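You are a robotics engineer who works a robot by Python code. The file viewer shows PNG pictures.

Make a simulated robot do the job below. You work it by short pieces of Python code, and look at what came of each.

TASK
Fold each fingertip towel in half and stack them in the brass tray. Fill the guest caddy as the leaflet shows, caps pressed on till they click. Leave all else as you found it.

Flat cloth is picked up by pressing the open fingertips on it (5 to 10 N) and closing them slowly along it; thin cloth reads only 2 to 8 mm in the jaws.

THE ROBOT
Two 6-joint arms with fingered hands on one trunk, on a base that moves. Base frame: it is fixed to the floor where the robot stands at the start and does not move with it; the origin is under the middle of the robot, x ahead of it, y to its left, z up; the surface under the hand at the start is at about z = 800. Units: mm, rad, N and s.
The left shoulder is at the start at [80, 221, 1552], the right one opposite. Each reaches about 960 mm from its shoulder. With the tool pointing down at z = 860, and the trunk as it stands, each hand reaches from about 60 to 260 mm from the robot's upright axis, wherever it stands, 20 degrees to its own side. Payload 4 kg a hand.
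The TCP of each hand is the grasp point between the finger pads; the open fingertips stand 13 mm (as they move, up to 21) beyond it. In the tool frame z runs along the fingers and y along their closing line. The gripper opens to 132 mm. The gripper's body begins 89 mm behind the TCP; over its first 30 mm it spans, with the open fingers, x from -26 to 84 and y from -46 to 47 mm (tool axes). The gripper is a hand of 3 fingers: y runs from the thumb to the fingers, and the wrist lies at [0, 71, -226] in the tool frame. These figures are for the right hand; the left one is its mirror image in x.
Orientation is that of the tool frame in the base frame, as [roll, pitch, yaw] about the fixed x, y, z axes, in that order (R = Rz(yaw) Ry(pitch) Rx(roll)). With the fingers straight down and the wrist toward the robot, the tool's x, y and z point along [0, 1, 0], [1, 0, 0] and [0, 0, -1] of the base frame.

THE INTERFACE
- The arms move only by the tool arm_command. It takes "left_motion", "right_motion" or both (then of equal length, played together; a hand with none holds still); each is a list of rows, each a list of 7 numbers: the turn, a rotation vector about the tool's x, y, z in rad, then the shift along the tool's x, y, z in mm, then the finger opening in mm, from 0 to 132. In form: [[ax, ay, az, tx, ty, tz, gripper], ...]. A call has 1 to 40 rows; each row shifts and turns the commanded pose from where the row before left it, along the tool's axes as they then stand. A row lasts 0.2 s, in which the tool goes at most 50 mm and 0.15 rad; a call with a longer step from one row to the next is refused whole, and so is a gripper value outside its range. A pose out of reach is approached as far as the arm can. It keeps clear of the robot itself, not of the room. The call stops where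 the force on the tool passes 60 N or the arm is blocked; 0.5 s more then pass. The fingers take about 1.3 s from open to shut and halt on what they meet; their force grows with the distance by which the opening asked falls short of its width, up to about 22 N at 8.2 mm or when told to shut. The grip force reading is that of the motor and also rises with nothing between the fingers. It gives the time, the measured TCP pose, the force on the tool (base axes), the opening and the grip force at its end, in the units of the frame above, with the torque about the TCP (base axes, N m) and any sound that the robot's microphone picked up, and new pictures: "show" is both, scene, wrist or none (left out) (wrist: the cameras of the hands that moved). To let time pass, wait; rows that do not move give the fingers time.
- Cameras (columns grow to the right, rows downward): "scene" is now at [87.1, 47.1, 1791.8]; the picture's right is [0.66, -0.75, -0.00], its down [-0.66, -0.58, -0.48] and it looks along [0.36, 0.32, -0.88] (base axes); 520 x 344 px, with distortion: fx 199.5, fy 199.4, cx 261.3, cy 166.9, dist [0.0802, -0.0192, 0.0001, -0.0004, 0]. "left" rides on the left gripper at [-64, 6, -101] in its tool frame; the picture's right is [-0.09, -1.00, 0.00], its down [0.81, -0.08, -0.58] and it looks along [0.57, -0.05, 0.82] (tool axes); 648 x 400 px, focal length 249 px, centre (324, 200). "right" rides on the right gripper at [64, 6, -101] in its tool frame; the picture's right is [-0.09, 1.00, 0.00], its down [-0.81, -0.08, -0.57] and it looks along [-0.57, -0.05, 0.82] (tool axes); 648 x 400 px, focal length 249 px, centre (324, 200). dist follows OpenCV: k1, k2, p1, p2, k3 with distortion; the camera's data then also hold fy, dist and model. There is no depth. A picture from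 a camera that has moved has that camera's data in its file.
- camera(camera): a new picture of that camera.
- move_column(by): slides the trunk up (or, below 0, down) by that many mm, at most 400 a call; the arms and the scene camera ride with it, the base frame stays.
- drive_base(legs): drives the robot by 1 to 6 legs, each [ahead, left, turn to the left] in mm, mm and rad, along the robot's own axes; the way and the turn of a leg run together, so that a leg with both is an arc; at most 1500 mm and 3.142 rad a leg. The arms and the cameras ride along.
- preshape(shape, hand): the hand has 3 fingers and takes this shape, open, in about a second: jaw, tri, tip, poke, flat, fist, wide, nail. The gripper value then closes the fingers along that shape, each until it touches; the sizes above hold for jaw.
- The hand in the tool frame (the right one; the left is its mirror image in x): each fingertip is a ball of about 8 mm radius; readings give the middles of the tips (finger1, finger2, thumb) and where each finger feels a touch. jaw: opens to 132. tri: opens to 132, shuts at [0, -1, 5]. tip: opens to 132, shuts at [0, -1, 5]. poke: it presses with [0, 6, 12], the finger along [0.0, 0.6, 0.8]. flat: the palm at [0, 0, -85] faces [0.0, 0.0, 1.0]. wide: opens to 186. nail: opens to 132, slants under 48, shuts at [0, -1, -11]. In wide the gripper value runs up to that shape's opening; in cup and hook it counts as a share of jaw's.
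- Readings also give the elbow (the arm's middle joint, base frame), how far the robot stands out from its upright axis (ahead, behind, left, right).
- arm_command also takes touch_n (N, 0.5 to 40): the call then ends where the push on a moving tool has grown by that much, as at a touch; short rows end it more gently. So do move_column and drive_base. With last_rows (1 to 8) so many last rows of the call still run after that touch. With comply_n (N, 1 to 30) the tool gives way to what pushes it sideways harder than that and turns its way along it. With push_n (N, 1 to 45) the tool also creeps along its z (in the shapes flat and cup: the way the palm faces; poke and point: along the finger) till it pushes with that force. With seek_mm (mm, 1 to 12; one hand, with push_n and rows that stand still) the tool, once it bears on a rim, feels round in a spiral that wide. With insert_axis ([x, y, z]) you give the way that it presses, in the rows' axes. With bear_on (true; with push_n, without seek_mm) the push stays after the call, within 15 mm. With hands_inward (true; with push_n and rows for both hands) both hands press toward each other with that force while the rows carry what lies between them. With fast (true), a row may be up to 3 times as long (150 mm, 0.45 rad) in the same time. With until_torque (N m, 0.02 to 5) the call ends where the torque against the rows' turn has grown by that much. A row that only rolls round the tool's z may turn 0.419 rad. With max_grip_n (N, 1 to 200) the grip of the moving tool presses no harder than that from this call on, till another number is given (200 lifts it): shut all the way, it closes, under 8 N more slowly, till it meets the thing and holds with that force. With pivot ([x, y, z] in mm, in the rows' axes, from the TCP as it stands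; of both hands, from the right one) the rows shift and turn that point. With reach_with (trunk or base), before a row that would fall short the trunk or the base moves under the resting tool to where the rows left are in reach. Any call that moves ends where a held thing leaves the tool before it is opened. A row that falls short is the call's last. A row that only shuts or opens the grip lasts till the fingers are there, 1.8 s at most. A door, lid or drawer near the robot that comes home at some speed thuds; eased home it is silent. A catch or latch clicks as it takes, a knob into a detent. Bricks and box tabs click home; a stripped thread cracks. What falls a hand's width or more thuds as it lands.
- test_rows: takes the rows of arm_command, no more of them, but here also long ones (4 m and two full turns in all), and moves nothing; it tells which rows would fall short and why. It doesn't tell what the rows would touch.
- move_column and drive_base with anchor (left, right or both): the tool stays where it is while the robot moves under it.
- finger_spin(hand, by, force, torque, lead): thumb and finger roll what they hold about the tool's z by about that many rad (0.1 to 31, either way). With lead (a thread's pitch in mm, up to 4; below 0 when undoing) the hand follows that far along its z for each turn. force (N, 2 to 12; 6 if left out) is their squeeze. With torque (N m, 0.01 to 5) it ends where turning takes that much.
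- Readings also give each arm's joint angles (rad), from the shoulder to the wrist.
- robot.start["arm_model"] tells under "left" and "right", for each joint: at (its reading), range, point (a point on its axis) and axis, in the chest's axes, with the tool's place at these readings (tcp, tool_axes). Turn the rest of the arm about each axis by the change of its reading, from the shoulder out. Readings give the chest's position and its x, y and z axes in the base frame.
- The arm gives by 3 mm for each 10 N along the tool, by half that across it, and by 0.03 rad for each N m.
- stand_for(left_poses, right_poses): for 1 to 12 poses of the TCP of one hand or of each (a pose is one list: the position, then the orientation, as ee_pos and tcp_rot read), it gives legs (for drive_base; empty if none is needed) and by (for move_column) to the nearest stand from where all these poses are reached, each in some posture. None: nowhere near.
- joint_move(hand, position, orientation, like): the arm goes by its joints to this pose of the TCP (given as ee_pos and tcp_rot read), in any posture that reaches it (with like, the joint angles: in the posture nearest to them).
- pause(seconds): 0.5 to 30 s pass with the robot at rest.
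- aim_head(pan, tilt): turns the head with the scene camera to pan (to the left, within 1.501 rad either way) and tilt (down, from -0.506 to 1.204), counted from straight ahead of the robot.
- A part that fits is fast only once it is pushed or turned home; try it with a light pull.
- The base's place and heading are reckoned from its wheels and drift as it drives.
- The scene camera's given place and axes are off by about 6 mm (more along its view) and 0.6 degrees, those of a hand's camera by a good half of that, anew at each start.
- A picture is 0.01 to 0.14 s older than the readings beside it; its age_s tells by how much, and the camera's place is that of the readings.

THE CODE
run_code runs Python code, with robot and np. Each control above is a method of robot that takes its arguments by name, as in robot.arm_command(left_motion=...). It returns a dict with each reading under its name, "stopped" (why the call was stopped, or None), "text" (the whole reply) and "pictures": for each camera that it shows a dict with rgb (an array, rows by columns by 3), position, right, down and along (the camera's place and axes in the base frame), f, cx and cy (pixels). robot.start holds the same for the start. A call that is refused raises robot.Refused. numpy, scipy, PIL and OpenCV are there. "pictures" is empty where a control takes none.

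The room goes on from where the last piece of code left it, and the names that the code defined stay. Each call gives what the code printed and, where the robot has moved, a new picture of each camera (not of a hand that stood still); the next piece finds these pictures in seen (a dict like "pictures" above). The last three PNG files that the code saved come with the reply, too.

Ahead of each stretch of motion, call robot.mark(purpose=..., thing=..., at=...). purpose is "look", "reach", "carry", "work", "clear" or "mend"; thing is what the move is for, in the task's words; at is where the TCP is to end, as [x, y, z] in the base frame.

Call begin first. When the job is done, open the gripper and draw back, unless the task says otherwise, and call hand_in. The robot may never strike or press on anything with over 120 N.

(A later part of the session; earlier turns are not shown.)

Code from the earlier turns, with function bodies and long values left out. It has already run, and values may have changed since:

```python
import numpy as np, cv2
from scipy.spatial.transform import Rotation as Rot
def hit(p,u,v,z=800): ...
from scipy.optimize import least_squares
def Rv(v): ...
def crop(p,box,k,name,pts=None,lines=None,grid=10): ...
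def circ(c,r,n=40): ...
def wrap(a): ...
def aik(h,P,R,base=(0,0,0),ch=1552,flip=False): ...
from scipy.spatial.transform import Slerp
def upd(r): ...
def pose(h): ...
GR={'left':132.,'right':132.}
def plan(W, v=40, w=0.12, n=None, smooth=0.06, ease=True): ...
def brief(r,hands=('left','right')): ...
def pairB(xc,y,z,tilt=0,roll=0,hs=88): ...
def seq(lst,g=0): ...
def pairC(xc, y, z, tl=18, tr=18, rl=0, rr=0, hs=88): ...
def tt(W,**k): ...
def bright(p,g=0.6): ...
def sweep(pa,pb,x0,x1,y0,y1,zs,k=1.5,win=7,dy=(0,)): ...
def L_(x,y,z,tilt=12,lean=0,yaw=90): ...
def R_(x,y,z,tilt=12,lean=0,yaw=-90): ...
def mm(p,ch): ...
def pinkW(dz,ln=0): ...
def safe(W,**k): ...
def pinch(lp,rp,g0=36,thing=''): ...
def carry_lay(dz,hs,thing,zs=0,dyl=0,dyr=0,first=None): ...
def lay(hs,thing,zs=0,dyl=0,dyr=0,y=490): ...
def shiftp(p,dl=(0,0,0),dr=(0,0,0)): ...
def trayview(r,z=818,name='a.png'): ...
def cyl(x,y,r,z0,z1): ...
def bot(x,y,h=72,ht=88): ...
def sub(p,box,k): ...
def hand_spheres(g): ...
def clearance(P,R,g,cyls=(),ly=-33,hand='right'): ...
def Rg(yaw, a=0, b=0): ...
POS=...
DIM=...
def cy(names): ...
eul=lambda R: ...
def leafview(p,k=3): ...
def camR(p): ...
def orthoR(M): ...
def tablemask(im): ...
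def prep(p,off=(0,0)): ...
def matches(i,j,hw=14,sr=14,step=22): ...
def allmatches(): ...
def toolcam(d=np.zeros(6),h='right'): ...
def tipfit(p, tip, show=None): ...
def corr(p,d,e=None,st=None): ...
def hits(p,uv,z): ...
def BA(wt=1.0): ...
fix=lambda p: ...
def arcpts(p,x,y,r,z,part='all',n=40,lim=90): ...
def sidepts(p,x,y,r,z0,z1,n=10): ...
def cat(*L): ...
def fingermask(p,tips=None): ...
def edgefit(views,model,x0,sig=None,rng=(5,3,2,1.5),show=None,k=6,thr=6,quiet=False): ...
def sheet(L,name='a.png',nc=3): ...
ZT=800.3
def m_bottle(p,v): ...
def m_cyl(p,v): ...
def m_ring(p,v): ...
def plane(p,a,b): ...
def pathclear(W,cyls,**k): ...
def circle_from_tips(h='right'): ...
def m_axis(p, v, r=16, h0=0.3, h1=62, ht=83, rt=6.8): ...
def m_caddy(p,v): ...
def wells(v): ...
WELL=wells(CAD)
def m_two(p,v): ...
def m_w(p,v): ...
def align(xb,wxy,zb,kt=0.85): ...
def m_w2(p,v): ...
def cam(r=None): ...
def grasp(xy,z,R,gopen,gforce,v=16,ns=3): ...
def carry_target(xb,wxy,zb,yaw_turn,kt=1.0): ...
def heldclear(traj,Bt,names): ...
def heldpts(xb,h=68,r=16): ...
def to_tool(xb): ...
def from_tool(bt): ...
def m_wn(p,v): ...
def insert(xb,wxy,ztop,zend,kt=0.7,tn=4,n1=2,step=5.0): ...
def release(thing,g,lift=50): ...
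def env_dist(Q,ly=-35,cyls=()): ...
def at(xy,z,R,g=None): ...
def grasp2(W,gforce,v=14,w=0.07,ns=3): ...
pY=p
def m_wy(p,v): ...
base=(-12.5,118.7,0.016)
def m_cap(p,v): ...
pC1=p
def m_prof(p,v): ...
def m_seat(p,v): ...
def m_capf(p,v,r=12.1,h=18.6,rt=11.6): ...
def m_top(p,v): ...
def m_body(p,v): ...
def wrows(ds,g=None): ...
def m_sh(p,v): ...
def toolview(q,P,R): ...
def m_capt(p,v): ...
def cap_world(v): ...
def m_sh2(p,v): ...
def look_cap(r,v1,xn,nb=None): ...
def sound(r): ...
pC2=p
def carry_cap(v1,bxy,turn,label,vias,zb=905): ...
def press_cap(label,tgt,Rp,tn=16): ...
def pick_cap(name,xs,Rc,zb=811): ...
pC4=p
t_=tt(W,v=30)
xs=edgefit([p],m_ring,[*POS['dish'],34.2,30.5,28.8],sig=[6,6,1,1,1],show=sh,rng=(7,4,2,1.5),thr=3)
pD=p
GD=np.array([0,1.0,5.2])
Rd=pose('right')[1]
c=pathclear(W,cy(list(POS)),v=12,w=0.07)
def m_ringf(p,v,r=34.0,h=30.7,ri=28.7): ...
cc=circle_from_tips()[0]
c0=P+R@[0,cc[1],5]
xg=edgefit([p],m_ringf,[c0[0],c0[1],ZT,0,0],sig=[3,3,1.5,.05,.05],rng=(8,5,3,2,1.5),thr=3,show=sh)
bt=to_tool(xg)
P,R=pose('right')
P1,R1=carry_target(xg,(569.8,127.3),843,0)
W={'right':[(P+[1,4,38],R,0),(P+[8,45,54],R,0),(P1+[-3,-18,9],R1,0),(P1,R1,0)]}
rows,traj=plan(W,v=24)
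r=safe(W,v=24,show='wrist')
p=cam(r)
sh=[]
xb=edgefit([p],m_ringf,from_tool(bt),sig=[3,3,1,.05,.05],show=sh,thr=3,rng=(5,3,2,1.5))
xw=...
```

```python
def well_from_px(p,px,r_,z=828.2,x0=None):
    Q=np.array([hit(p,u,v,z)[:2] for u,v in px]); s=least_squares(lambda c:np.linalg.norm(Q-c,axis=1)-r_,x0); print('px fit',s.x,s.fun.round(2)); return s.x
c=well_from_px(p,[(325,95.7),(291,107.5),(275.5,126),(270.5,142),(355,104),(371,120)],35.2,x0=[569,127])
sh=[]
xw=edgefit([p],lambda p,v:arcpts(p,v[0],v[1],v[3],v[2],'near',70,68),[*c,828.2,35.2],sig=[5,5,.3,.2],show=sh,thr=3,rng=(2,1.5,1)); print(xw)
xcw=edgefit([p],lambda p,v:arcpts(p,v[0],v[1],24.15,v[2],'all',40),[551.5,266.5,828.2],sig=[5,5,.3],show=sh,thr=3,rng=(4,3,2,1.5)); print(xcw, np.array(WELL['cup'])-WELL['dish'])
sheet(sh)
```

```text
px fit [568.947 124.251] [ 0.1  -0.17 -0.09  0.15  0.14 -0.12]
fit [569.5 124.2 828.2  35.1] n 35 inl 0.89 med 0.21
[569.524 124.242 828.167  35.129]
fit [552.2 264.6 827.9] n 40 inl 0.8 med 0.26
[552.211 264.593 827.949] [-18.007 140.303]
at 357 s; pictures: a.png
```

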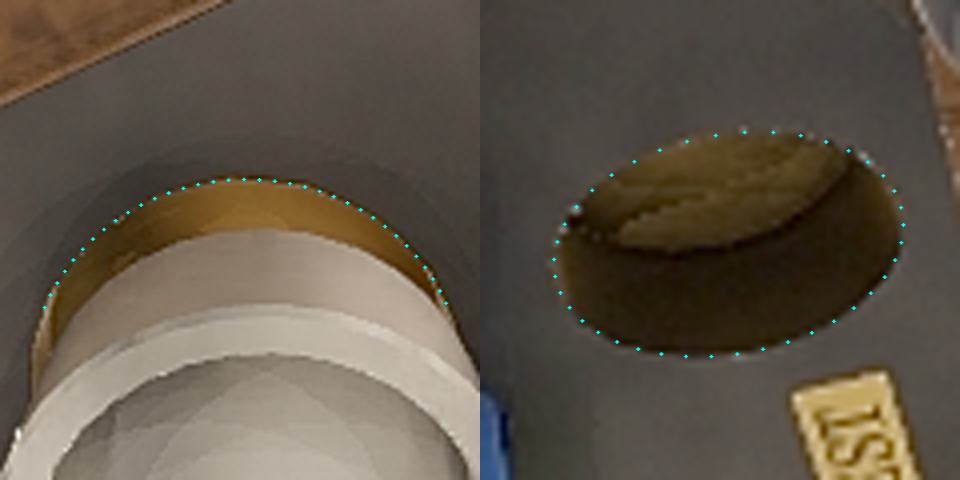

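```python
bt=to_tool(xb)
r=upd(robot.arm_command(right_motion=wrows([[0.5,-1.2,-5],[0.3,-1.0,-5]]),show='wrist'))
p=cam(r); sh=[]
xb=edgefit([p],m_ringf,from_tool(bt),sig=[3,3,1,.05,.05],show=sh,thr=3,rng=(3,2,1.5)); print(xb)
xcw=edgefit([p],lambda p,v:arcpts(p,v[0],v[1],24.15,v[2],'all',40),[552.2,264.6,828.0],sig=[5,5,.3],show=sh,thr=3,rng=(4,3,2,1.5))
w0=xcw[:2]-[-17.3,140.35]; print(w0)
sh.append(cv2.resize(crop(bright(p),(250,80,410,240),3,None,lines=[circ([*w0,828.1],35.15)]),(480,480))); sheet(sh)
crop(bright(p),(255,85,405,175),7,'b.png',pts=list(circ([*w0,828.1],35.15,37)))
d=w0-xb[:2]; print(d)
```

```text
fit [569.6 126.6 832.5  -0.   -0. ] n 107 inl 0.81 med 0.32
[569.565 126.644 832.519  -0.005  -0.005]
fit [552.9 269.3 826.2] n 40 inl 1.0 med 0.18
[570.189 128.965]
[0.624 2.321]
at 358 s; pictures: scene, right, a.png, b.png
```

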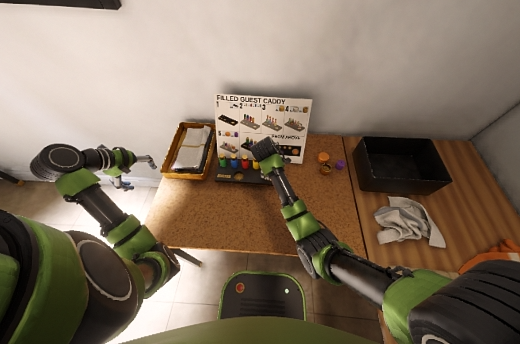

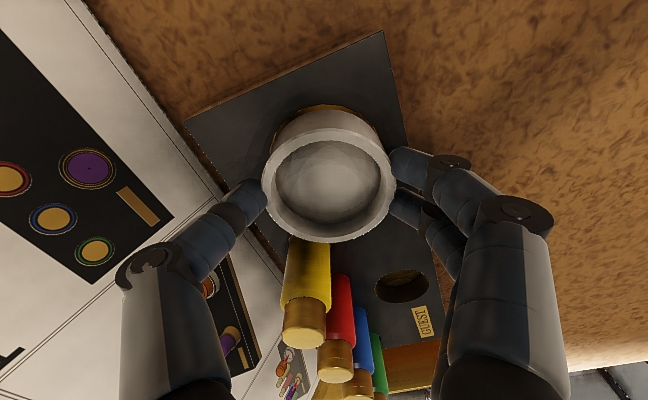

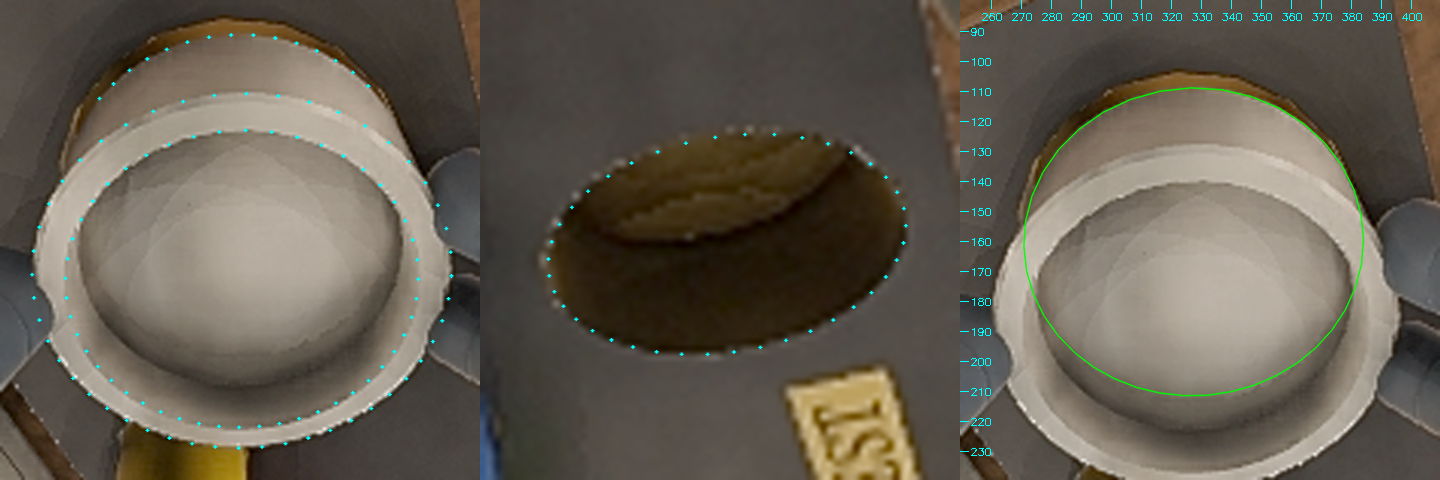

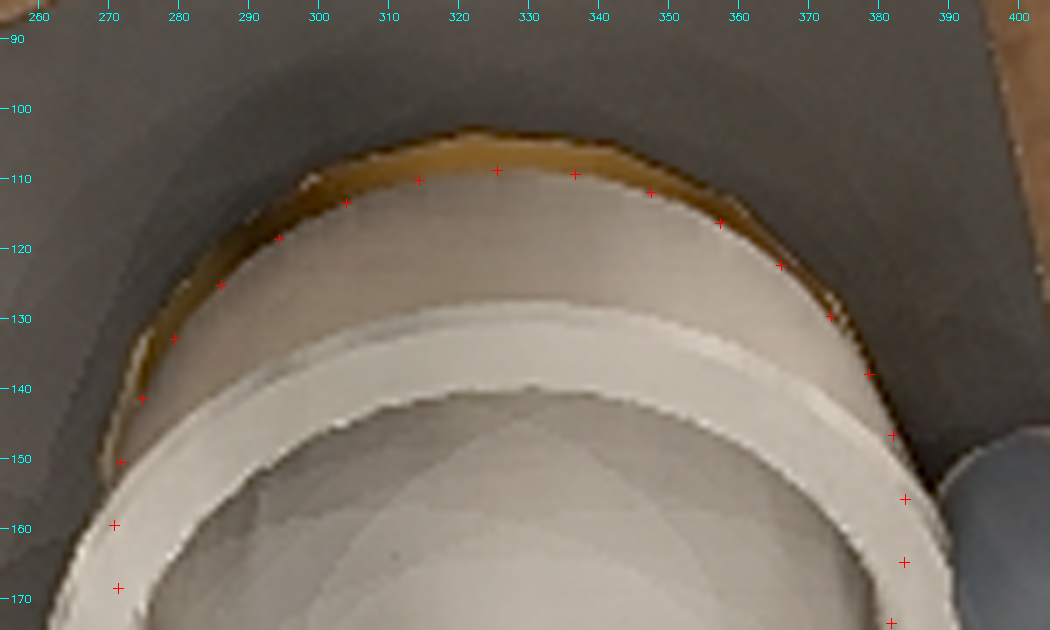

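```python
c=well_from_px(p,[(322,103.3),(298,110.2),(275,132),(269,150),(342,105.3),(360,113.5),(374,127)],35.3,z=827.6,x0=[569,127])
sh=[]
xw=edgefit([p],lambda p,v:arcpts(p,v[0],v[1],v[3],v[2],'near',70,68),[*c,827.6,35.15],sig=[5,5,.3,.1],show=sh,thr=3,rng=(1.5,1)); print(xw, xw[:2]-xb[:2]); sheet(sh)
```

```text
px fit [570.061 126.197] [ 0.06 -0.06 -0.    0.02  0.01 -0.03  0.01]
fit [570.4 126.4 827.6  35.1] n 31 inl 0.94 med 0.23
[570.353 126.377 827.596  35.148] [ 0.789 -0.267]
at 358 s; pictures: a.png
```

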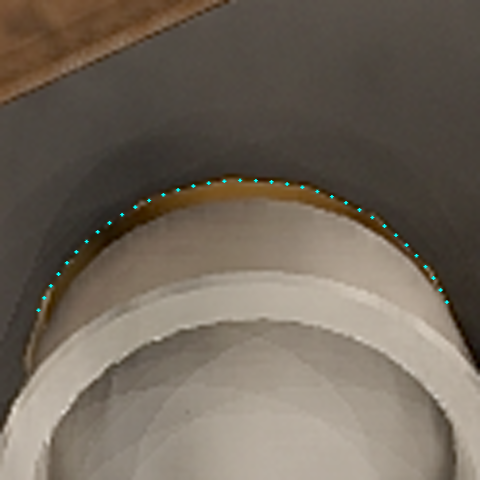

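```python
z0=pose('right')[0][2]
r=upd(robot.arm_command(right_motion=wrows([[0.4,-0.3,-2]]+[[0,0,-3.5]]*8),touch_n=3.5,show='wrist')); brief(r,['right'])
print('down',z0-pose('right')[0][2]); p=cam(r); sh=[]
xb=edgefit([p],m_ringf,from_tool(bt),sig=[3,3,1,.05,.05],show=sh,thr=3,rng=(3,2,1.5)); print(xb); sheet(sh)
```

```text
t 360.4 stopped: stopped in row 9 (right hand): the force on the tool changed by as much as was asked; the commanded pose now lies on the row's line, as far along as the tool got
  right [572.8 123.9 843. ] [3.137, -0.003, -1.871] F [0.6, -0.1, -0.8] w 60.0 gf 13.4 tips [[12.2, 37.8, 4.6], [-12.3, 39.0, 5.7], [-0.2, -38.9, 4.0]]
   right_touch: [[8.5, 32.9, 5.6], [-9.7, 32.9, 4.6], [-0.2, -32.2, 3.5]] | right joints allow a turn about the tool's z of: [1.222, -0.524] | robot x, y, heading: [-12.5, 118.7, 0.016] | chest position: [-6.0, 119.2, 1370.6] | stopped in row 9 (right hand): the force on the tool changed by as much as was asked; the commanded pose now lies on the row's line, as far along as the tool got
down 21.600000000000023
fit [571.9 125.1 810.8  -0.   -0. ] n 100 inl 0.8 med 0.44
[571.852 125.098 810.807  -0.001  -0.003]
at 360 s; pictures: scene, right, a.png
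```

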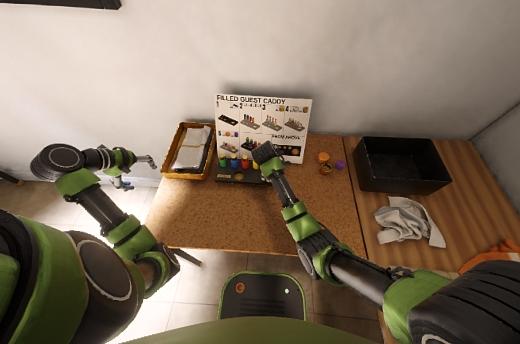

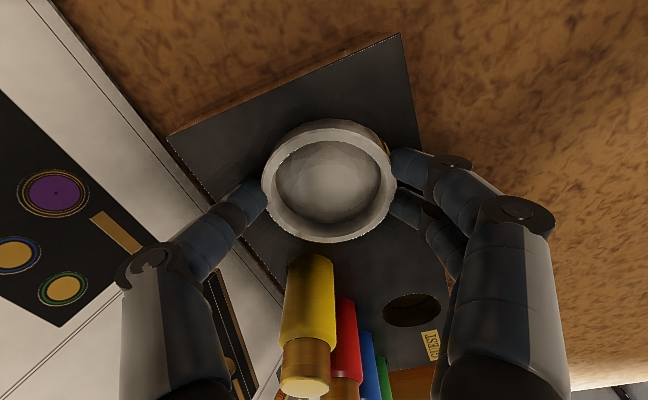

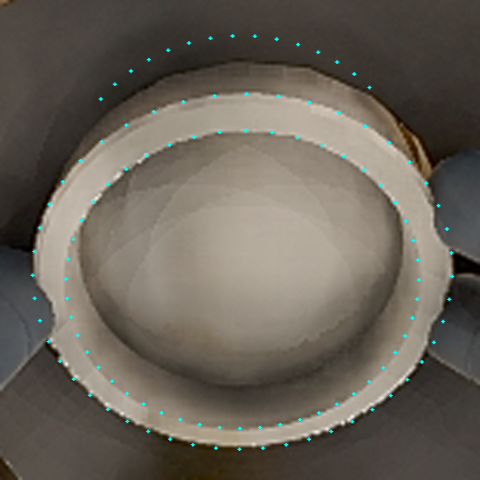

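```python
POS['dish']=(570.5,126.); DIM['dish']=(34.5,840); POS['cup']=(622,-139); POS['green']=(611,345)
CW=(552.3,266.3); GU=np.array([0,1.2,4.8])
res=[]
for a in (-15,-10,-5,0,5,10,15):
  for b in (-10,-5,0,5,10):
    best=None
    for yaw in range(95,140,5):
        R_=Rg(yaw,a,b); P_=at(CW,839,R_,GU)
        cl=clearance(P_,R_,56,cy(['green','blue','red','yellow','dish']),-30); mg=min(aik('right',P_+[0,0,dz],R_,base,1370)[1] for dz in (0,40,70))
        sc=min(cl/15,mg/0.15)
        if best is None or sc>best[0]: best=(round(sc,2),yaw,round(cl),round(mg,2))
    res.append((a,b,best))
for x in res: print(x)
```

```text
(-15, -10, (np.float64(1.2), 110, 21, np.float64(0.18)))
(-15, -5, (1.21, 115, 18, np.float64(0.2)))
(-15, 0, (np.float64(1.23), 115, 19, np.float64(0.18)))
(-15, 5, (1.11, 120, 17, np.float64(0.22)))
(-15, 10, (1.18, 120, 18, np.float64(0.2)))
(-10, -10, (0.97, 115, 15, np.float64(0.18)))
(-10, -5, (np.float64(1.08), 115, 18, np.float64(0.16)))
(-10, 0, (1.06, 120, 16, np.float64(0.2)))
(-10, 5, (1.1, 120, 16, np.float64(0.18)))
(-10, 10, (1.14, 120, 17, np.float64(0.17)))
(-5, -10, (0.79, 115, 12, np.float64(0.14)))
(-5, -5, (0.88, 120, 13, np.float64(0.17)))
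(-5, 0, (0.95, 120, 14, np.float64(0.16)))
(-5, 5, (1.0, 120, 15, np.float64(0.16)))
(-5, 10, (np.float64(0.99), 120, 16, np.float64(0.15)))
(0, -10, (0.64, 115, 10, np.float64(0.11)))
(0, -5, (0.68, 120, 10, np.float64(0.14)))
(0, 0, (0.64, 120, 10, np.float64(0.14)))
(0, 5, (0.65, 120, 10, np.float64(0.13)))
(0, 10, (0.76, 120, 11, np.float64(0.13)))
(5, -10, (0.51, 115, 8, np.float64(0.09)))
(5, -5, (np.float64(0.59), 115, 9, np.float64(0.09)))
(5, 0, (np.float64(0.59), 115, 9, np.float64(0.09)))
(5, 5, (0.56, 115, 8, np.float64(0.09)))
(5, 10, (np.float64(0.2), 120, 6, np.float64(0.03)))
(10, -10, (np.float64(0.39), 110, 8, np.float64(0.06)))
(10, -5, (-0.05, 120, -1, np.float64(0.08)))
(10, 0, (-0.34, 125, -5, np.float64(0.07)))
(10, 5, (np.float64(-0.53), 125, -5, np.float64(-0.08)))
(10, 10, (-0.35, 135, -5, np.float64(0.22)))
(15, -10, (np.float64(-1.01), 130, -13, np.float64(-0.15)))
(15, -5, (np.float64(-1.06), 130, -14, np.float64(-0.16)))
(15, 0, (-1.08, 135, -16, np.float64(-0.12)))
(15, 5, (np.float64(-0.9), 135, -12, np.float64(-0.14)))
(15, 10, (np.float64(-1.04), 135, -8, np.float64(-0.16)))
at 360 s; pictures: none, as the robot has not moved
```

```python
print([(yaw,round(clearance(at(POS['cup'],831,Rg(yaw,-7),GU),Rg(yaw,-7),62,cy([n for n in POS if n!='cup']),-30))) for yaw in range(100,171,10)])
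P,R=pose('right'); Ru=Rg(140,-7)
GR['right']=80
W={'right':[(P+[0,0,32],R,80),(np.array([585,10,895]),Rg(153,-3),74),(at(POS['cup'],868,Ru,GU),Ru,68)]}
c=pathclear(W,cy(list(POS)),v=36); t_=tt(W,v=36); print(c, t_); GR['right']=0
assert min(c[3:])>14 and t_==['every row is in reach']
release('white dish',80,32)
pdish=cam()
robot.mark(purpose='reach',thing='brass cup',at=[622.,-139.,836.])
r=safe(W,v=36,show='wrist')
p=cam(r); sh=[]
xs=edgefit([p],m_ring,[*POS['cup'],22.5,36,19.7],sig=[6,6,1,1.5,1],show=sh,rng=(7,4,2,1.5),thr=3)
sh.append(cv2.resize(crop(bright(pdish),(250,90,410,250),3,None),(480,480))); sheet(sh)
```

```text
[(100, 9), (110, 6), (120, 7), (130, 9), (140, 14), (150, 10), (160, 4), (170, 0)]
[5, 19, 29, 37, 55, 56, 56, 39, 28, 28, 28] ['every row is in reach']
released; F [0.7, 0.5, 0.3] w 79.7 []
t 364.2 stopped: None
  right [ 621.3 -141.7  873.3] [-3.137, 0.122, -2.266] F [-0.4, -0.1, 0.8] w 67.8 gf 0.0 tips [[12.5, 42.1, 5.3], [-12.4, 41.9, 5.8], [-0.4, -43.4, 4.1]]
   right joints allow a turn about the tool's z of: [1.222, -0.349] | robot x, y, heading: [-12.5, 118.7, 0.016] | chest position: [-6.0, 118.8, 1370.3]
fit [ 619.6 -140.4   21.9   37.5   19.4] n 98 inl 0.9 med 0.27
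at 364 s; pictures: scene, right, a.png
```

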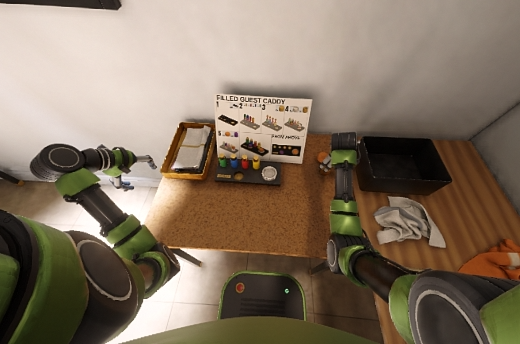

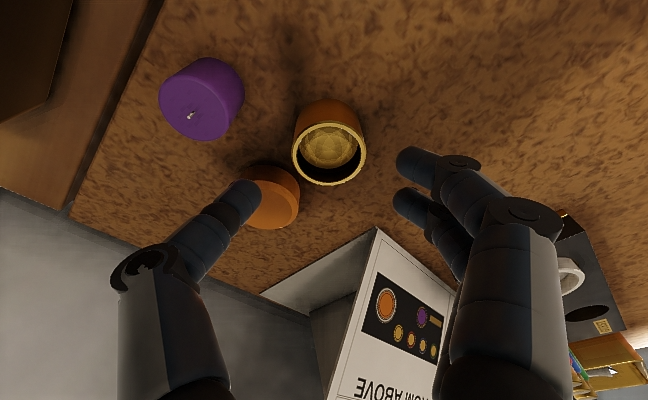

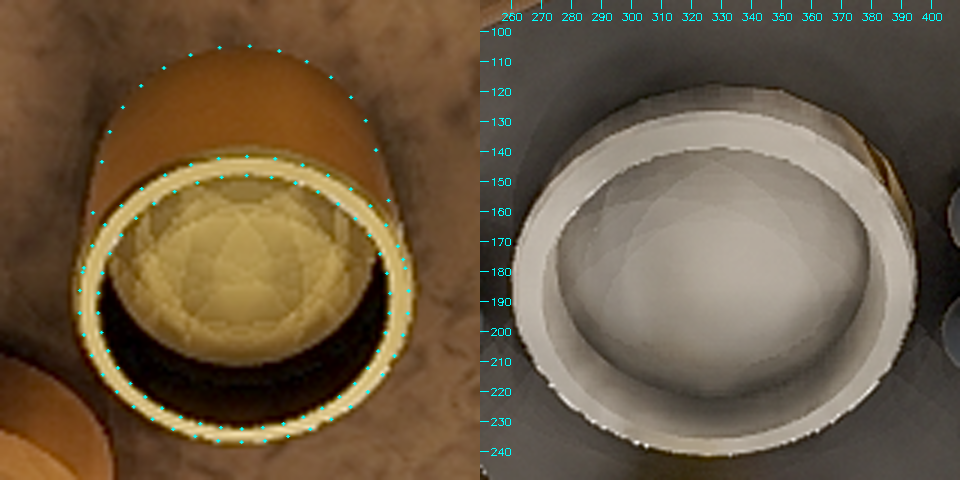

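```python
pU=p
def m_cupf(p,v):
    x,y,z,tx,ty,r,h,rt,ri,rb=v
    Rb=Rv([tx,ty,0]); q=dict(p); q['position']=Rb.T@(p['position']-v[:3])
    P,T=cat(arcpts(q,0,0,rb,0.2,'near',30,60),sidepts(q,0,0,r,4,h-14,6),arcpts(q,0,0,rt,h,'all',40),arcpts(q,0,0,ri,h,'all',40))
    return P@Rb.T+v[:3],T@Rb.T
sh=[]
vc=edgefit([p],m_cupf,[619.6,-140.4,ZT,0,0,23,37.3,21.9,19.4,22.8],sig=[3,3,.3,.002,.002,.5,1.5,.5,.5,.5],show=sh,rng=(3,2,1.5,1),thr=3); print(vc)
xcan=edgefit([p],m_cyl,[650,-209,18,37],sig=[6,6,1,2],show=sh,thr=3); POS['candle']=tuple(xcan[:2])
POS['cup']=tuple(vc[:2]); DIM['cup']=(23,838); Ru=pose('right')[1]
W={'right':[(at(vc[:2],850,Ru,GU),Ru,65),(at(vc[:2],831,Ru,GU),Ru,62)]}
c=pathclear(W,cy(list(POS)),v=12,w=0.07); print(c); assert min(c)>5
r=grasp2(W,13,v=12)
p=cam(r); P,R=pose('right'); cc=circle_from_tips()[0]; c0=P+R@[0,cc[1],5]
def m_cup5(p,v): return m_cupf(p,np.array([*v,*vc[5:]]))
xg=edgefit([p],m_cup5,[c0[0],c0[1],ZT,0,0],sig=[3,3,1.5,.05,.05],rng=(5,3,2,1.5,1),thr=3,show=sh); print(xg,c0,P); sheet(sh)
```

```text
fit [ 620.1 -139.8  800.3   -0.    -0.    22.9   36.3   22.    19.6   22.5] n 106 inl 0.97 med 0.24
[ 620.145 -139.828  800.294   -0.      -0.001   22.869   36.272   22.019   19.624   22.507]
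fit [ 650.7 -210.5   17.8   36.6] n 54 inl 0.93 med 0.23
[25, 19, 13, 9, 9, 9]
t 367.9 stopped: None
  right [ 620.5 -139.4  833.4] [-3.137, 0.121, -2.266] F [0.4, -0.4, 0.6] w 39.1 gf 12.8 tips [[12.6, 28.1, 5.5], [-12.0, 28.3, 4.8], [-0.6, -27.3, 2.0]]
   left_mean force: [0.01, -0.07, -0.19] | right_mean force: [0.02, -0.1, 0.01] | right_touch: [[9.0, 22.0, 5.3], [-8.6, 23.4, 6.1], [-0.6, -20.3, 3.7]] | right joints allow a turn about the tool's z of: [1.571, -0.349] | robot x, y, heading: [-12.5, 118.7, 0.016] | chest position: [-5.9, 118.7, 1370.3]
circle (array([0.085, 1.809]), np.float64(21.117314088289344))
fit [ 619.7 -138.3  800.7   -0.    -0. ] n 107 inl 0.96 med 0.24
[ 619.691 -138.281  800.709   -0.014   -0.024] [ 619.516 -137.792  828.428] [ 620.5 -139.4  833.4]
at 368 s; pictures: scene, right, a.png
```

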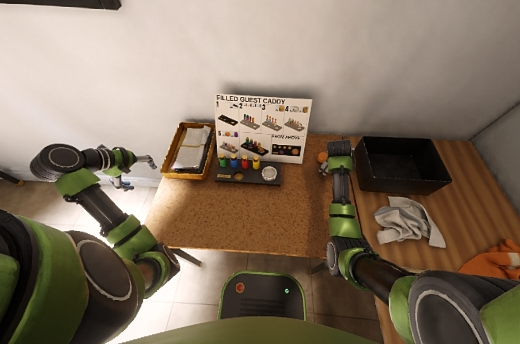

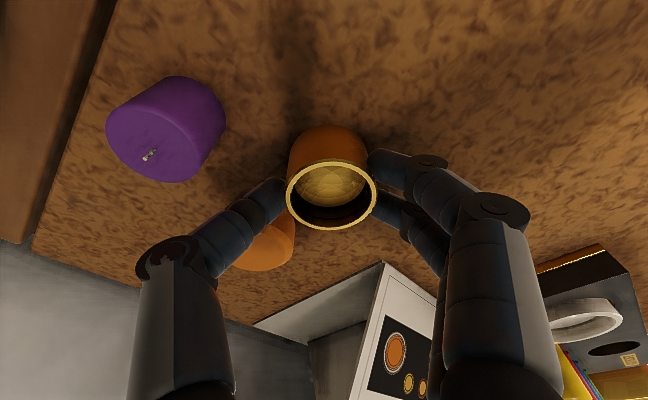

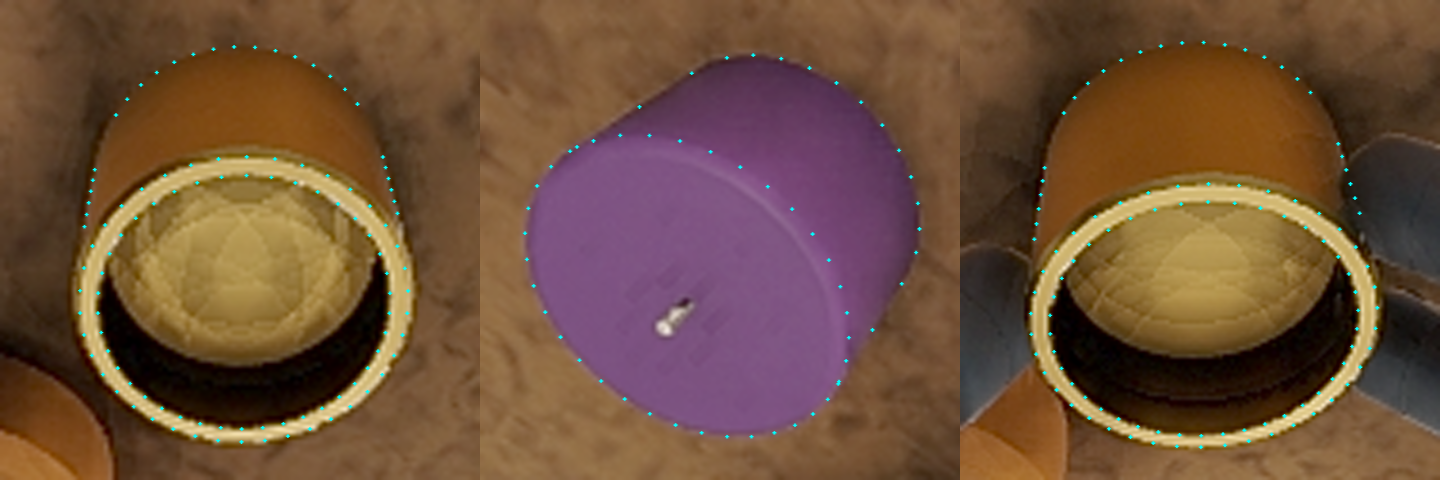

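```python
POS.pop('cup'); bt=to_tool(xg); P,R=pose('right')
P1,R1=carry_target(xg,CW,845,-22,kt=0.8)
Rm=Slerp([0,1],Rot.from_matrix([R,R1]))([0.2,0.7]).as_matrix()
W={'right':[(P+[-3,2,42],R,0),(np.array([575,-40,895]),Rm[0],0),(np.array([532,140,900]),Rm[1],0),(P1+[-10,-22,14],R1,0),(P1,R1,0)]}
rows,traj=plan(W,v=40)
c1_=[round(clearance(P_,R_,42,cy(list(POS)),-30)) for P_,R_,g in traj['right']]; c2_=heldclear(traj,heldpts(xg,h=24,r=23),list(POS)); print(c1_,c2_)
Pl=P1-[0,0,36]; print('low',clearance(Pl,R1,56,cy(['green','blue','red','yellow','dish']),-30),tt({'right':W['right']+[(Pl,R1,0)]},v=40))
assert min(c1_)>12 and min(c2_)>3
robot.mark(purpose='carry',thing='brass cup',at=[553.,265.,843.])
r=safe(W,v=40,show='wrist')
p=cam(r); sh=[]; print(from_tool(bt))
xb=edgefit([p],m_cup5,from_tool(bt),sig=[3,3,1,.05,.05],show=sh,thr=3,rng=(4,3,2,1.5,1)); print(xb)
sheet(sh); crop(bright(p),(260,80,400,240),6,'b.png',pts=list(circ([*CW,828.1],24.15,25)))
```

```text
[23, 39, 57, 81, 89, 72, 52, 48, 47, 46, 36, 27, 22, 17] [24, 30, 52, 72, 80, 70, 37, 15, 12, 13, 29, 30, 24, 24]
low 16.031846374922566 ['every row is in reach']
t 371.2 stopped: None
  right [554.  265.  883.3] [3.123, 0.114, -2.651] F [0.0, -0.3, -1.7] w 39.1 gf 13.1 tips [[12.6, 28.1, 5.5], [-12.0, 28.3, 4.8], [-0.6, -27.3, 2.0]]
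   right_touch: [[9.3, 21.4, 5.3], [-8.8, 22.9, 4.3], [-0.3, -21.2, 3.9]] | right joints allow a turn about the tool's z of: [0.524, -1.571] | robot x, y, heading: [-12.5, 118.7, 0.016] | chest position: [-4.7, 120.3, 1369.8]
[553.11  266.895 850.647  -0.005  -0.001]
fit [553.6 266.5 850.6  -0.   -0. ] n 106 inl 0.94 med 0.22
[553.637 266.546 850.602  -0.005  -0.006]
at 371 s; pictures: scene, right, a.png, b.png
```

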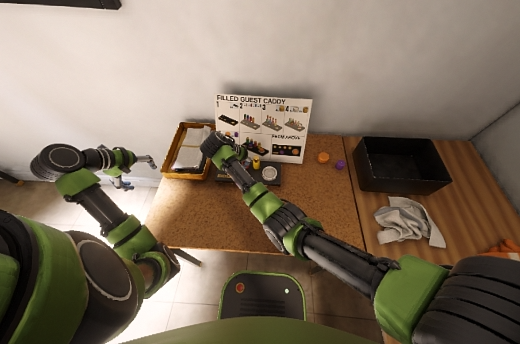

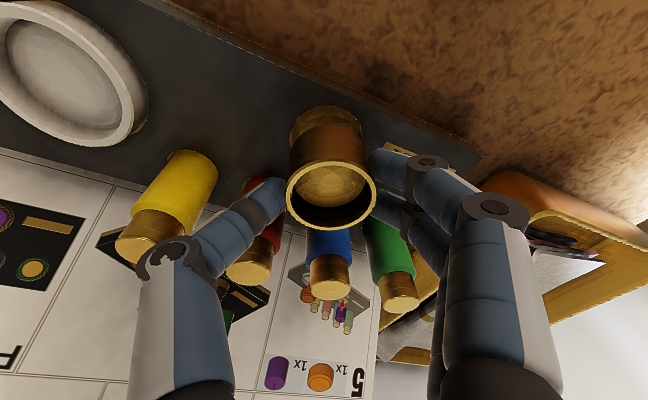

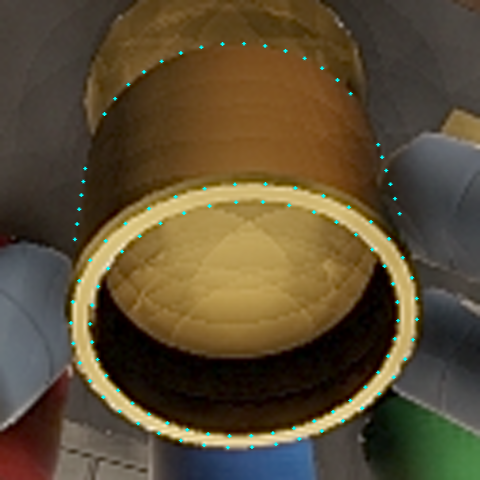

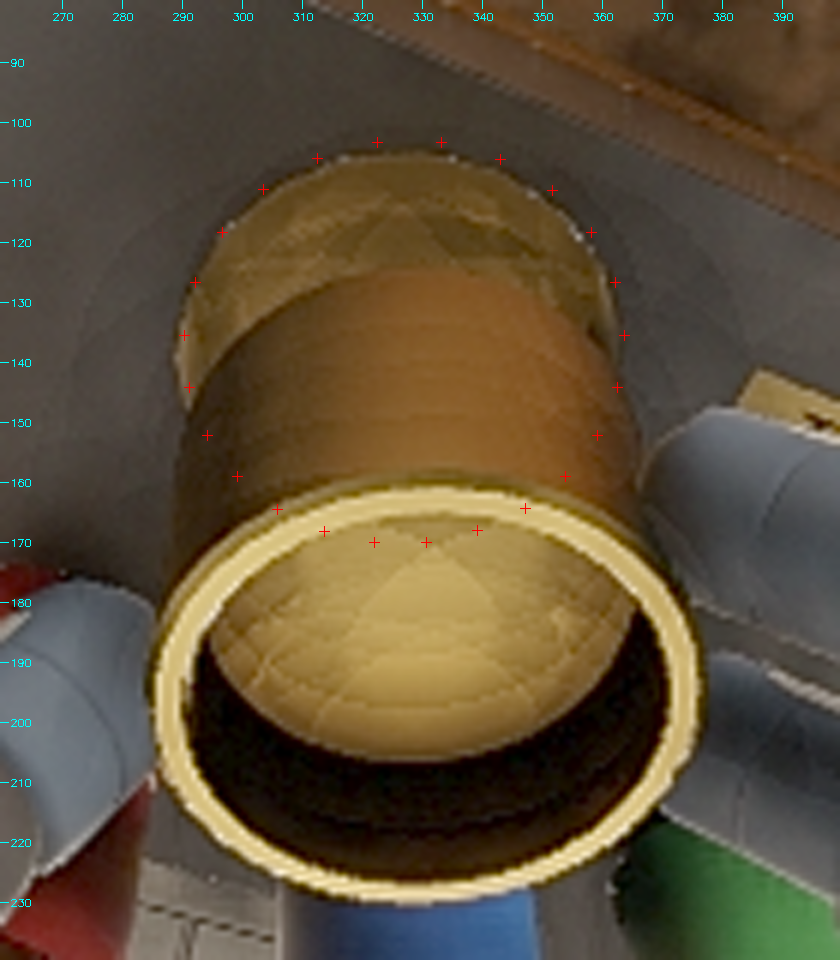

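```python
sh=[]
m_cw=lambda p,v:arcpts(p,v[0],v[1],24.15,v[2],'near',70,80)
xw=edgefit([p],m_cw,[553.5,266.3,828.3],sig=[5,5,1.5],show=sh,thr=3,rng=(3,2,1.5,1)); print(xw, xw[:3]-xb[:3])
xdd=edgefit([p],lambda p,v:cat(arcpts(p,v[0],v[1],34,v[2],'all',48),arcpts(p,v[0],v[1],28.7,v[2],'all',48)),[570.5,126,839],sig=[4,4,2],show=sh,thr=3,rng=(6,4,2,1.5)); print(xdd)
bt=to_tool(xb); d=xw[:2]-xb[:2]; dz=xw[2]+6-xb[2]
r=upd(robot.arm_command(right_motion=wrows([[d[0]/3,d[1]/3,dz/3]]*3),show='wrist')); brief(r,['right'])
p=cam(r)
xb=edgefit([p],m_cup5,from_tool(bt),sig=[3,3,1,.05,.05],show=sh,thr=3,rng=(3,2,1.5,1)); print(xb)
sheet(sh); crop(bright(p),(275,100,385,180),9,'b.png',pts=list(circ([*xw[:3]],24.15,25)))
```

```text
fit [553.1 266.2 829.3] n 35 inl 0.97 med 0.23
[553.109 266.155 829.328] [ -0.528  -0.391 -21.274]
fit [571.1 124.8 842.6] n 71 inl 0.77 med 0.29
[571.051 124.775 842.645]
t 372.3 stopped: None
  right [554.2 265.6 866.3] [3.123, 0.116, -2.651] F [-0.2, 0.3, -1.0] w 39.1 gf 13.0 tips [[12.6, 28.1, 5.5], [-12.0, 28.3, 4.8], [-0.6, -27.3, 2.0]]
   right_touch: [[8.9, 21.1, 5.3], [-8.9, 22.2, 5.7], [0.5, -21.3, 3.6]] | right joints allow a turn about the tool's z of: [0.524, -1.571] | robot x, y, heading: [-12.5, 118.7, 0.016] | chest position: [-4.7, 120.4, 1369.8]
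fit [553.4 267.7 833.5  -0.   -0. ] n 106 inl 0.96 med 0.24
[553.367 267.723 833.463  -0.002  -0.004]
at 372 s; pictures: scene, right, a.png, b.png
```

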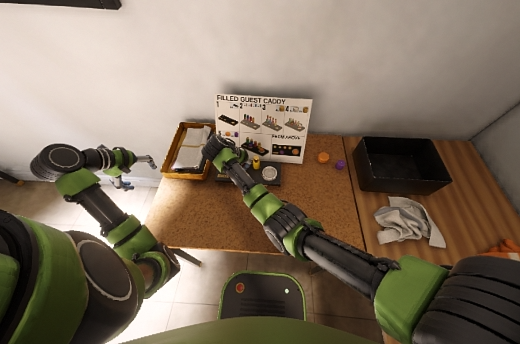

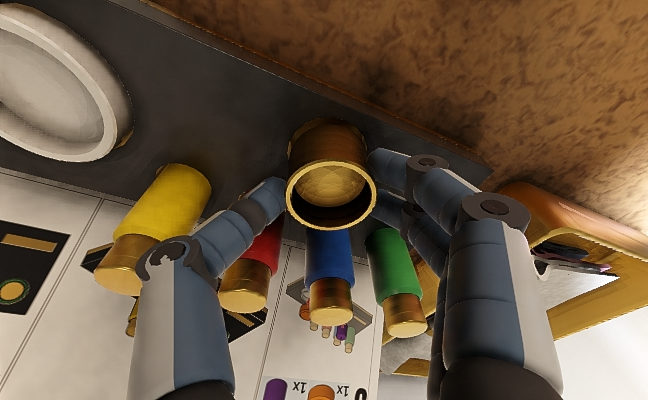

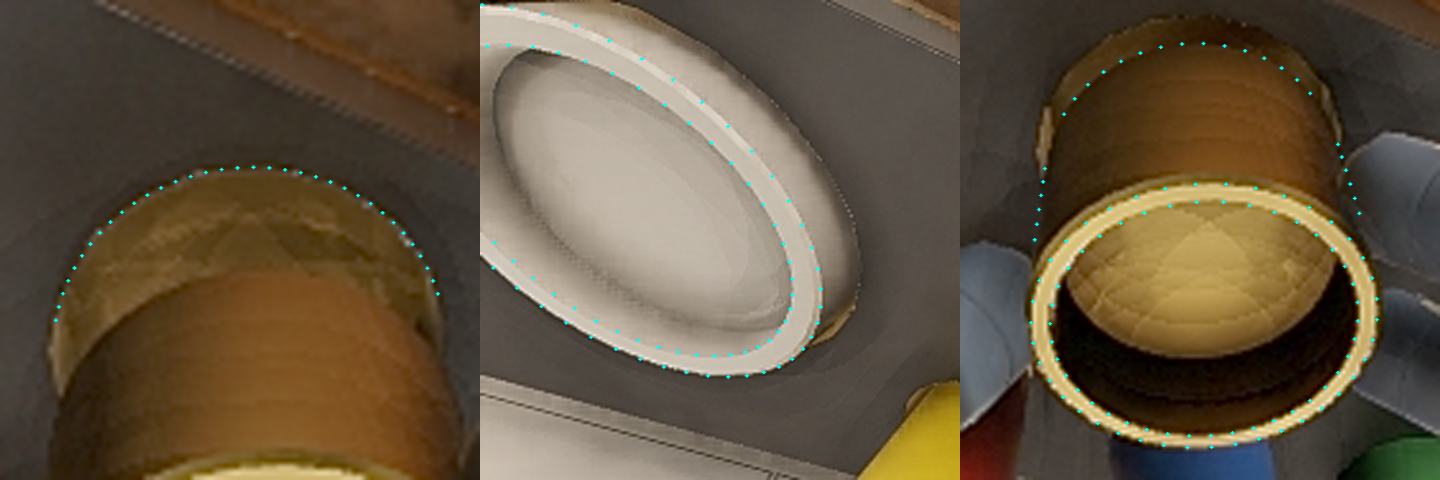

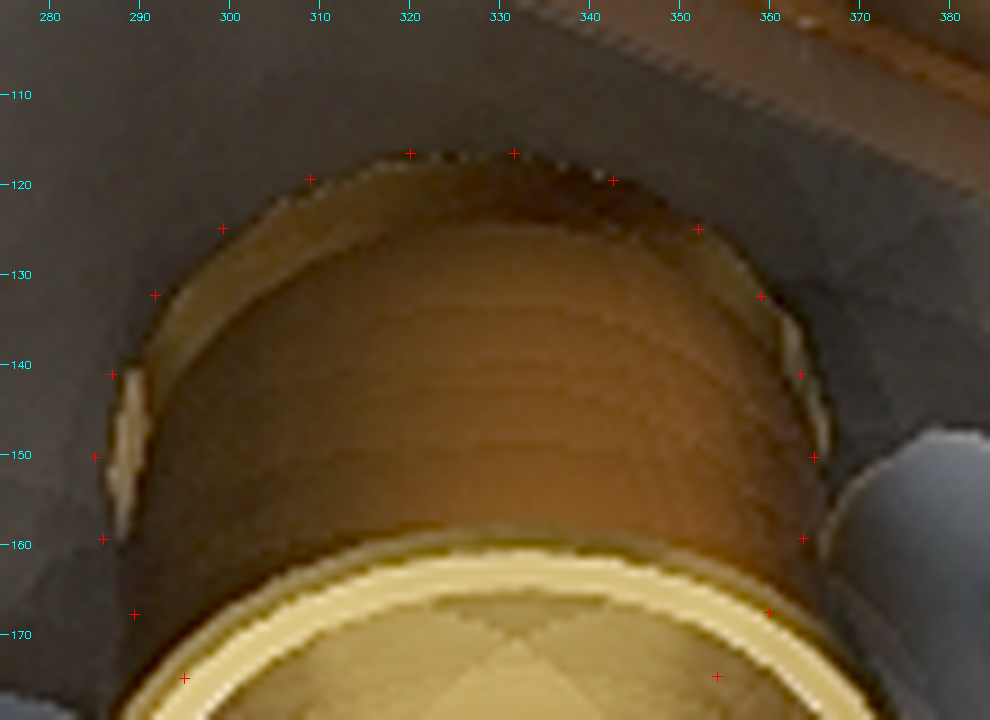

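```python
sh=[]
xw=edgefit([p],m_cw,[552.8,267.1,829.0],sig=[5,5,1],show=sh,thr=2,rng=(2,1.5,1)); print(xw, xw[:3]-xb[:3])
d=xw[:2]-xb[:2]; assert np.linalg.norm(d)<2
z0=pose('right')[0][2]
r=upd(robot.arm_command(right_motion=wrows([[d[0]-0.3,d[1],-1.5]]+[[0,0,-3.5]]*8),touch_n=3.5,show='wrist')); brief(r,['right'])
print('down',z0-pose('right')[0][2]); p=cam(r)
xb=edgefit([p],m_cup5,from_tool(bt),sig=[3,3,1,.05,.05],show=sh,thr=3,rng=(3,2,1.5,1)); print(xb); sheet(sh)
```

```text
fit [553.4 267.5 828.3] n 35 inl 0.89 med 0.27
[553.388 267.496 828.285] [ 0.021 -0.227 -5.178]
t 374.6 stopped: stopped in row 9 (right hand): the force on the tool changed by as much as was asked; the commanded pose now lies on the row's line, as far along as the tool got
  right [553.5 265.6 843.9] [3.121, 0.115, -2.654] F [-0.9, 0.4, -0.5] w 38.5 gf 13.0 tips [[11.7, 27.0, 4.9], [-11.0, 26.6, 5.0], [-0.4, -27.9, 4.8]]
   right_touch: [[10.1, 22.0, 6.9], [-9.3, 22.6, 4.8], [-0.4, -21.0, 3.4]] | right joints allow a turn about the tool's z of: [1.047, -1.571] | robot x, y, heading: [-12.5, 118.7, 0.016] | chest position: [-4.7, 120.5, 1369.8] | stopped in row 9 (right hand): the force on the tool changed by as much as was asked; the commanded pose now lies on the row's line, as far along as the tool got
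down 22.399999999999977
fit [552.4 267.1 811.    0.    0. ] n 93 inl 0.96 med 0.2
[552.39  267.121 811.031   0.004   0.01 ]
at 375 s; pictures: scene, right, a.png
```

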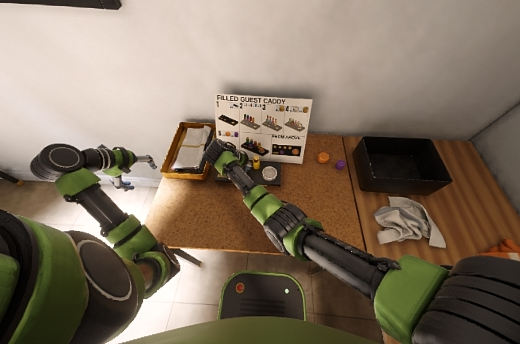

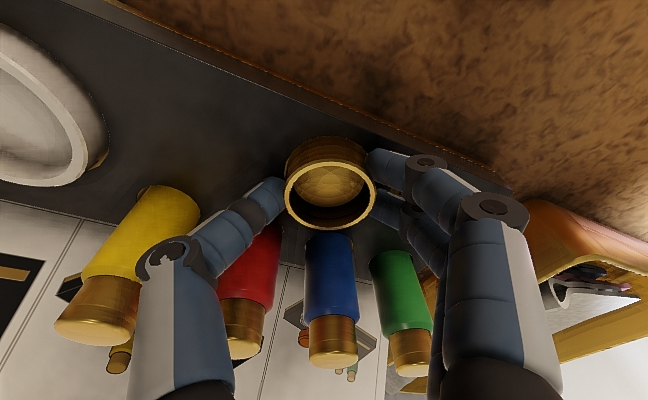

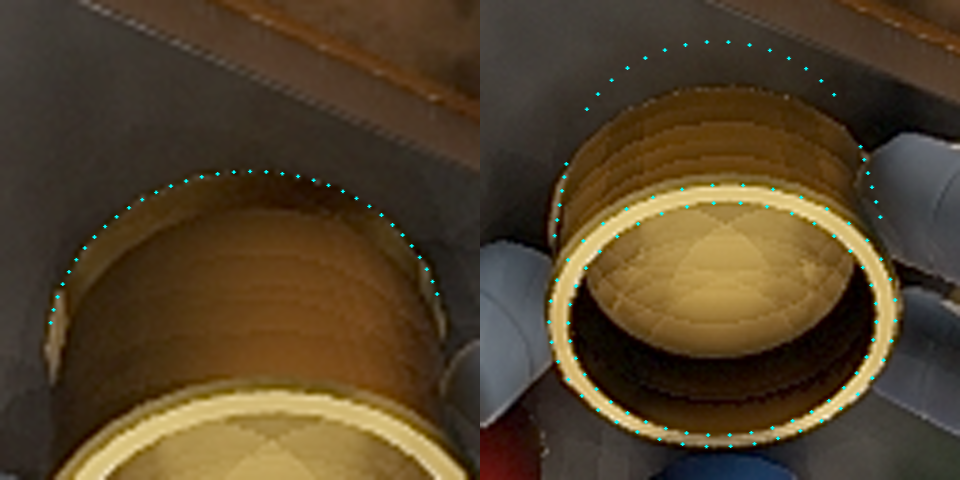

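```python
sh=[]
# dish floor depth
vd=edgefit([pD],lambda p,v:arcpts(p,551.5,9.7,v[1],ZT+v[0],'far',50,75),[18,28.5],sig=[8,.5],show=sh,thr=2,rng=(8,5,3,2)); print('dish floor',vd)
vu=edgefit([pU],lambda p,v:arcpts(p,620.1,-139.8,v[1],ZT+v[0],'far',50,75),[14,19.6],sig=[8,.3],show=sh,thr=2,rng=(10,6,3,2)); print('cup floor',vu)
def m_soap(p,v):
    x,y,r,h1,rt,h,rb=v
    return cat(arcpts(p,x,y,rb,ZT+0.3,'near',24,70),arcpts(p,x,y,r,ZT+h1,'all',40),arcpts(p,x,y,rt,ZT+h,'near',40,130))
for q,x0 in [(pY,[692.5,-133.7]),(pC1,[691.5,-135]),(pC2,[692,-135]),(pC4,[692,-135])]:
    v=edgefit([q],m_soap,x0+[27,21,23,25,27],sig=[4,4,1,3,1.5,3,1.5],show=sh,thr=2,rng=(5,3,2,1.5),quiet=True); print(v)
sheet(sh)
```

```text
fit [19.6 28.3] n 21 inl 0.95 med 0.07
dish floor [19.555 28.257]
fit [19.9 19.6] n 25 inl 1.0 med 0.23
cup floor [19.923 19.617]
[ 692.149 -133.315   26.867   19.915   23.519   30.273   27.13 ]
[ 695.929 -134.602   27.112   21.275   27.073   20.958   26.911]
[ 691.079 -135.39    26.041   26.411   25.963   26.233   23.554]
[ 693.56  -135.305   26.84    22.184   26.617   21.9     25.827]
at 375 s; pictures: a.png
```

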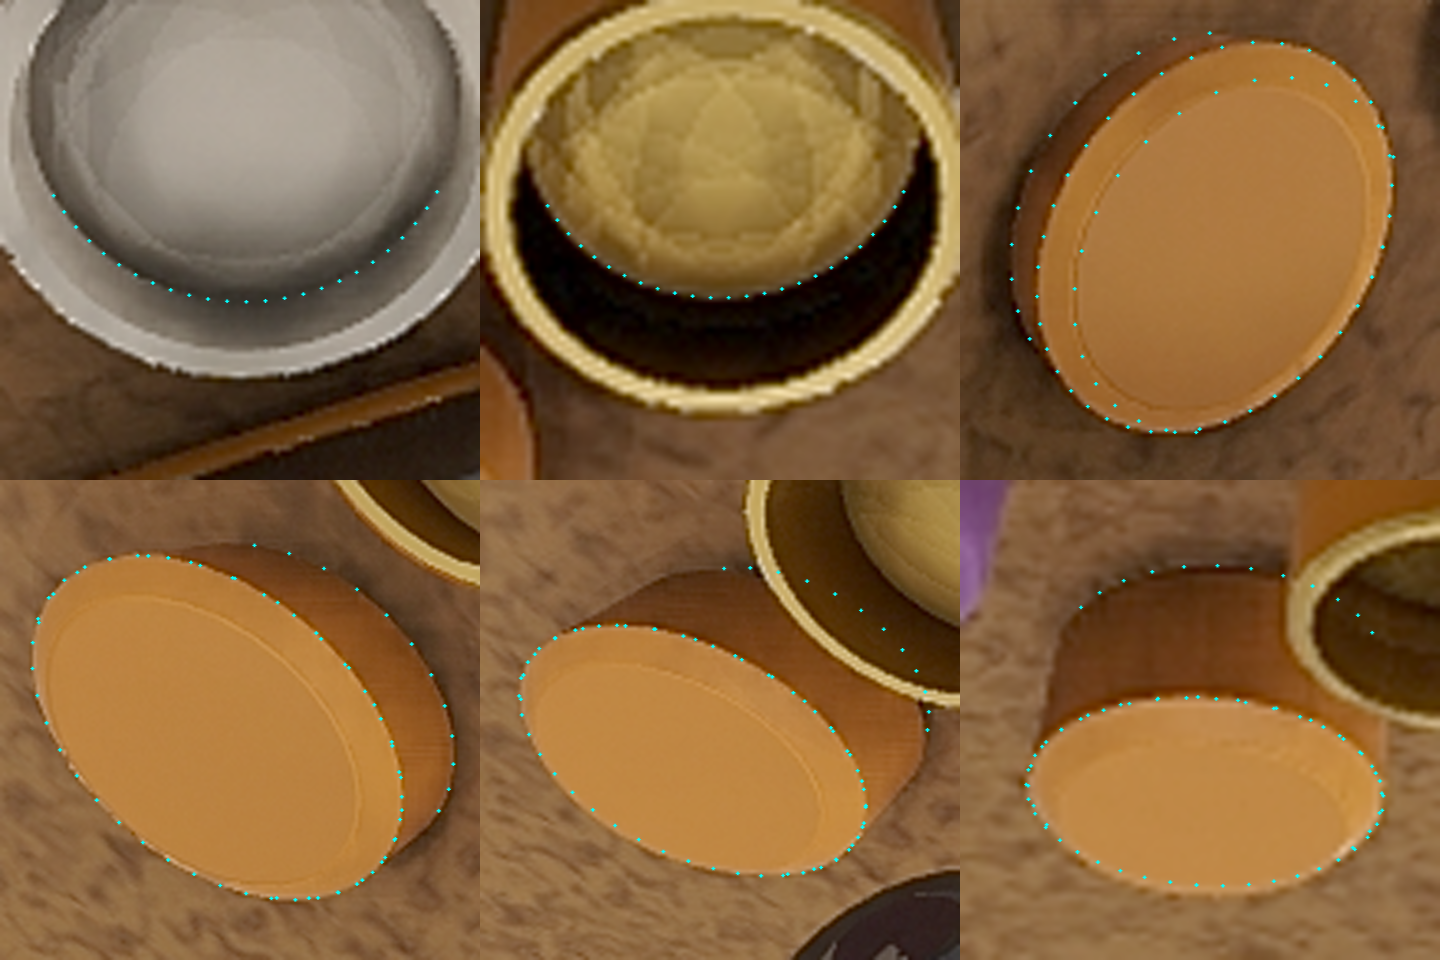

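```python
POS['cup']=(552.8,267.); DIM['cup']=(23,846); POS['soap']=(693,-135); DIM['soap']=(27,827); GS=np.array([0,1.0,5.2])
P,R=pose('right'); Rs_=Rg(158,0)
GR['right']=54
W={'right':[(P+[-2,0,36],R,54),(np.array([545,160,912]),Rg(126,-5),60),(np.array([605,-40,900]),Rg(148,-1),72),(at(POS['soap'],858,Rs_,GS),Rs_,76)]}
c=pathclear(W,cy(list(POS)),v=42); t_=tt(W,v=42); print(c, t_); GR['right']=0
print(clearance(at(POS['soap'],818,Rs_,GS),Rs_,72,cy([n for n in POS if n!='soap']),-30))
assert min(c[3:])>14 and t_==['every row is in reach']
release('brass cup',54,36)
pcup=cam()
robot.mark(purpose='reach',thing='orange soap',at=[693.,-135.,824.])
r=safe(W,v=42,show='wrist')
p=cam(r); sh=[]
def m_soap(p,v):
    x,y,r,h1,rb=v
    return cat(arcpts(p,x,y,rb,ZT+0.3,'near',30,60),sidepts(p,x,y,r,ZT+3,ZT+h1-3,4),arcpts(p,x,y,r,ZT+h1,'all',48))
xs=edgefit([p],m_soap,[*POS['soap'],27,22,27],sig=[6,6,.7,2,.7],show=sh,rng=(6,4,2,1.5),thr=3)
sh.append(cv2.resize(crop(bright(pcup),(260,110,400,250),3,None),(480,480))); sheet(sh)
```

```text
[4, 19, 16, 31, 49, 56, 54, 59, 58, 50, 47, 35, 28, 29] ['every row is in reach']
54.554352701721626
released; F [0.1, -1.0, 0.4] w 54.1 []
t 379.0 stopped: None
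  right [ 693.8 -137.2  862.2] [3.138, 0.006, -1.956] F [-0.4, -0.4, -0.7] w 73.9 gf 0.1 tips [[11.5, 44.9, 5.0], [-11.9, 44.8, 5.1], [-0.3, -47.0, 4.3]]
   right joints allow a turn about the tool's z of: [1.745, -0.175] | robot x, y, heading: [-12.5, 118.7, 0.016] | chest position: [-5.2, 118.9, 1369.8]
fit [ 693.8 -134.    27.1   21.2   27. ] n 70 inl 0.96 med 0.23
at 379 s; pictures: scene, right, a.png
```

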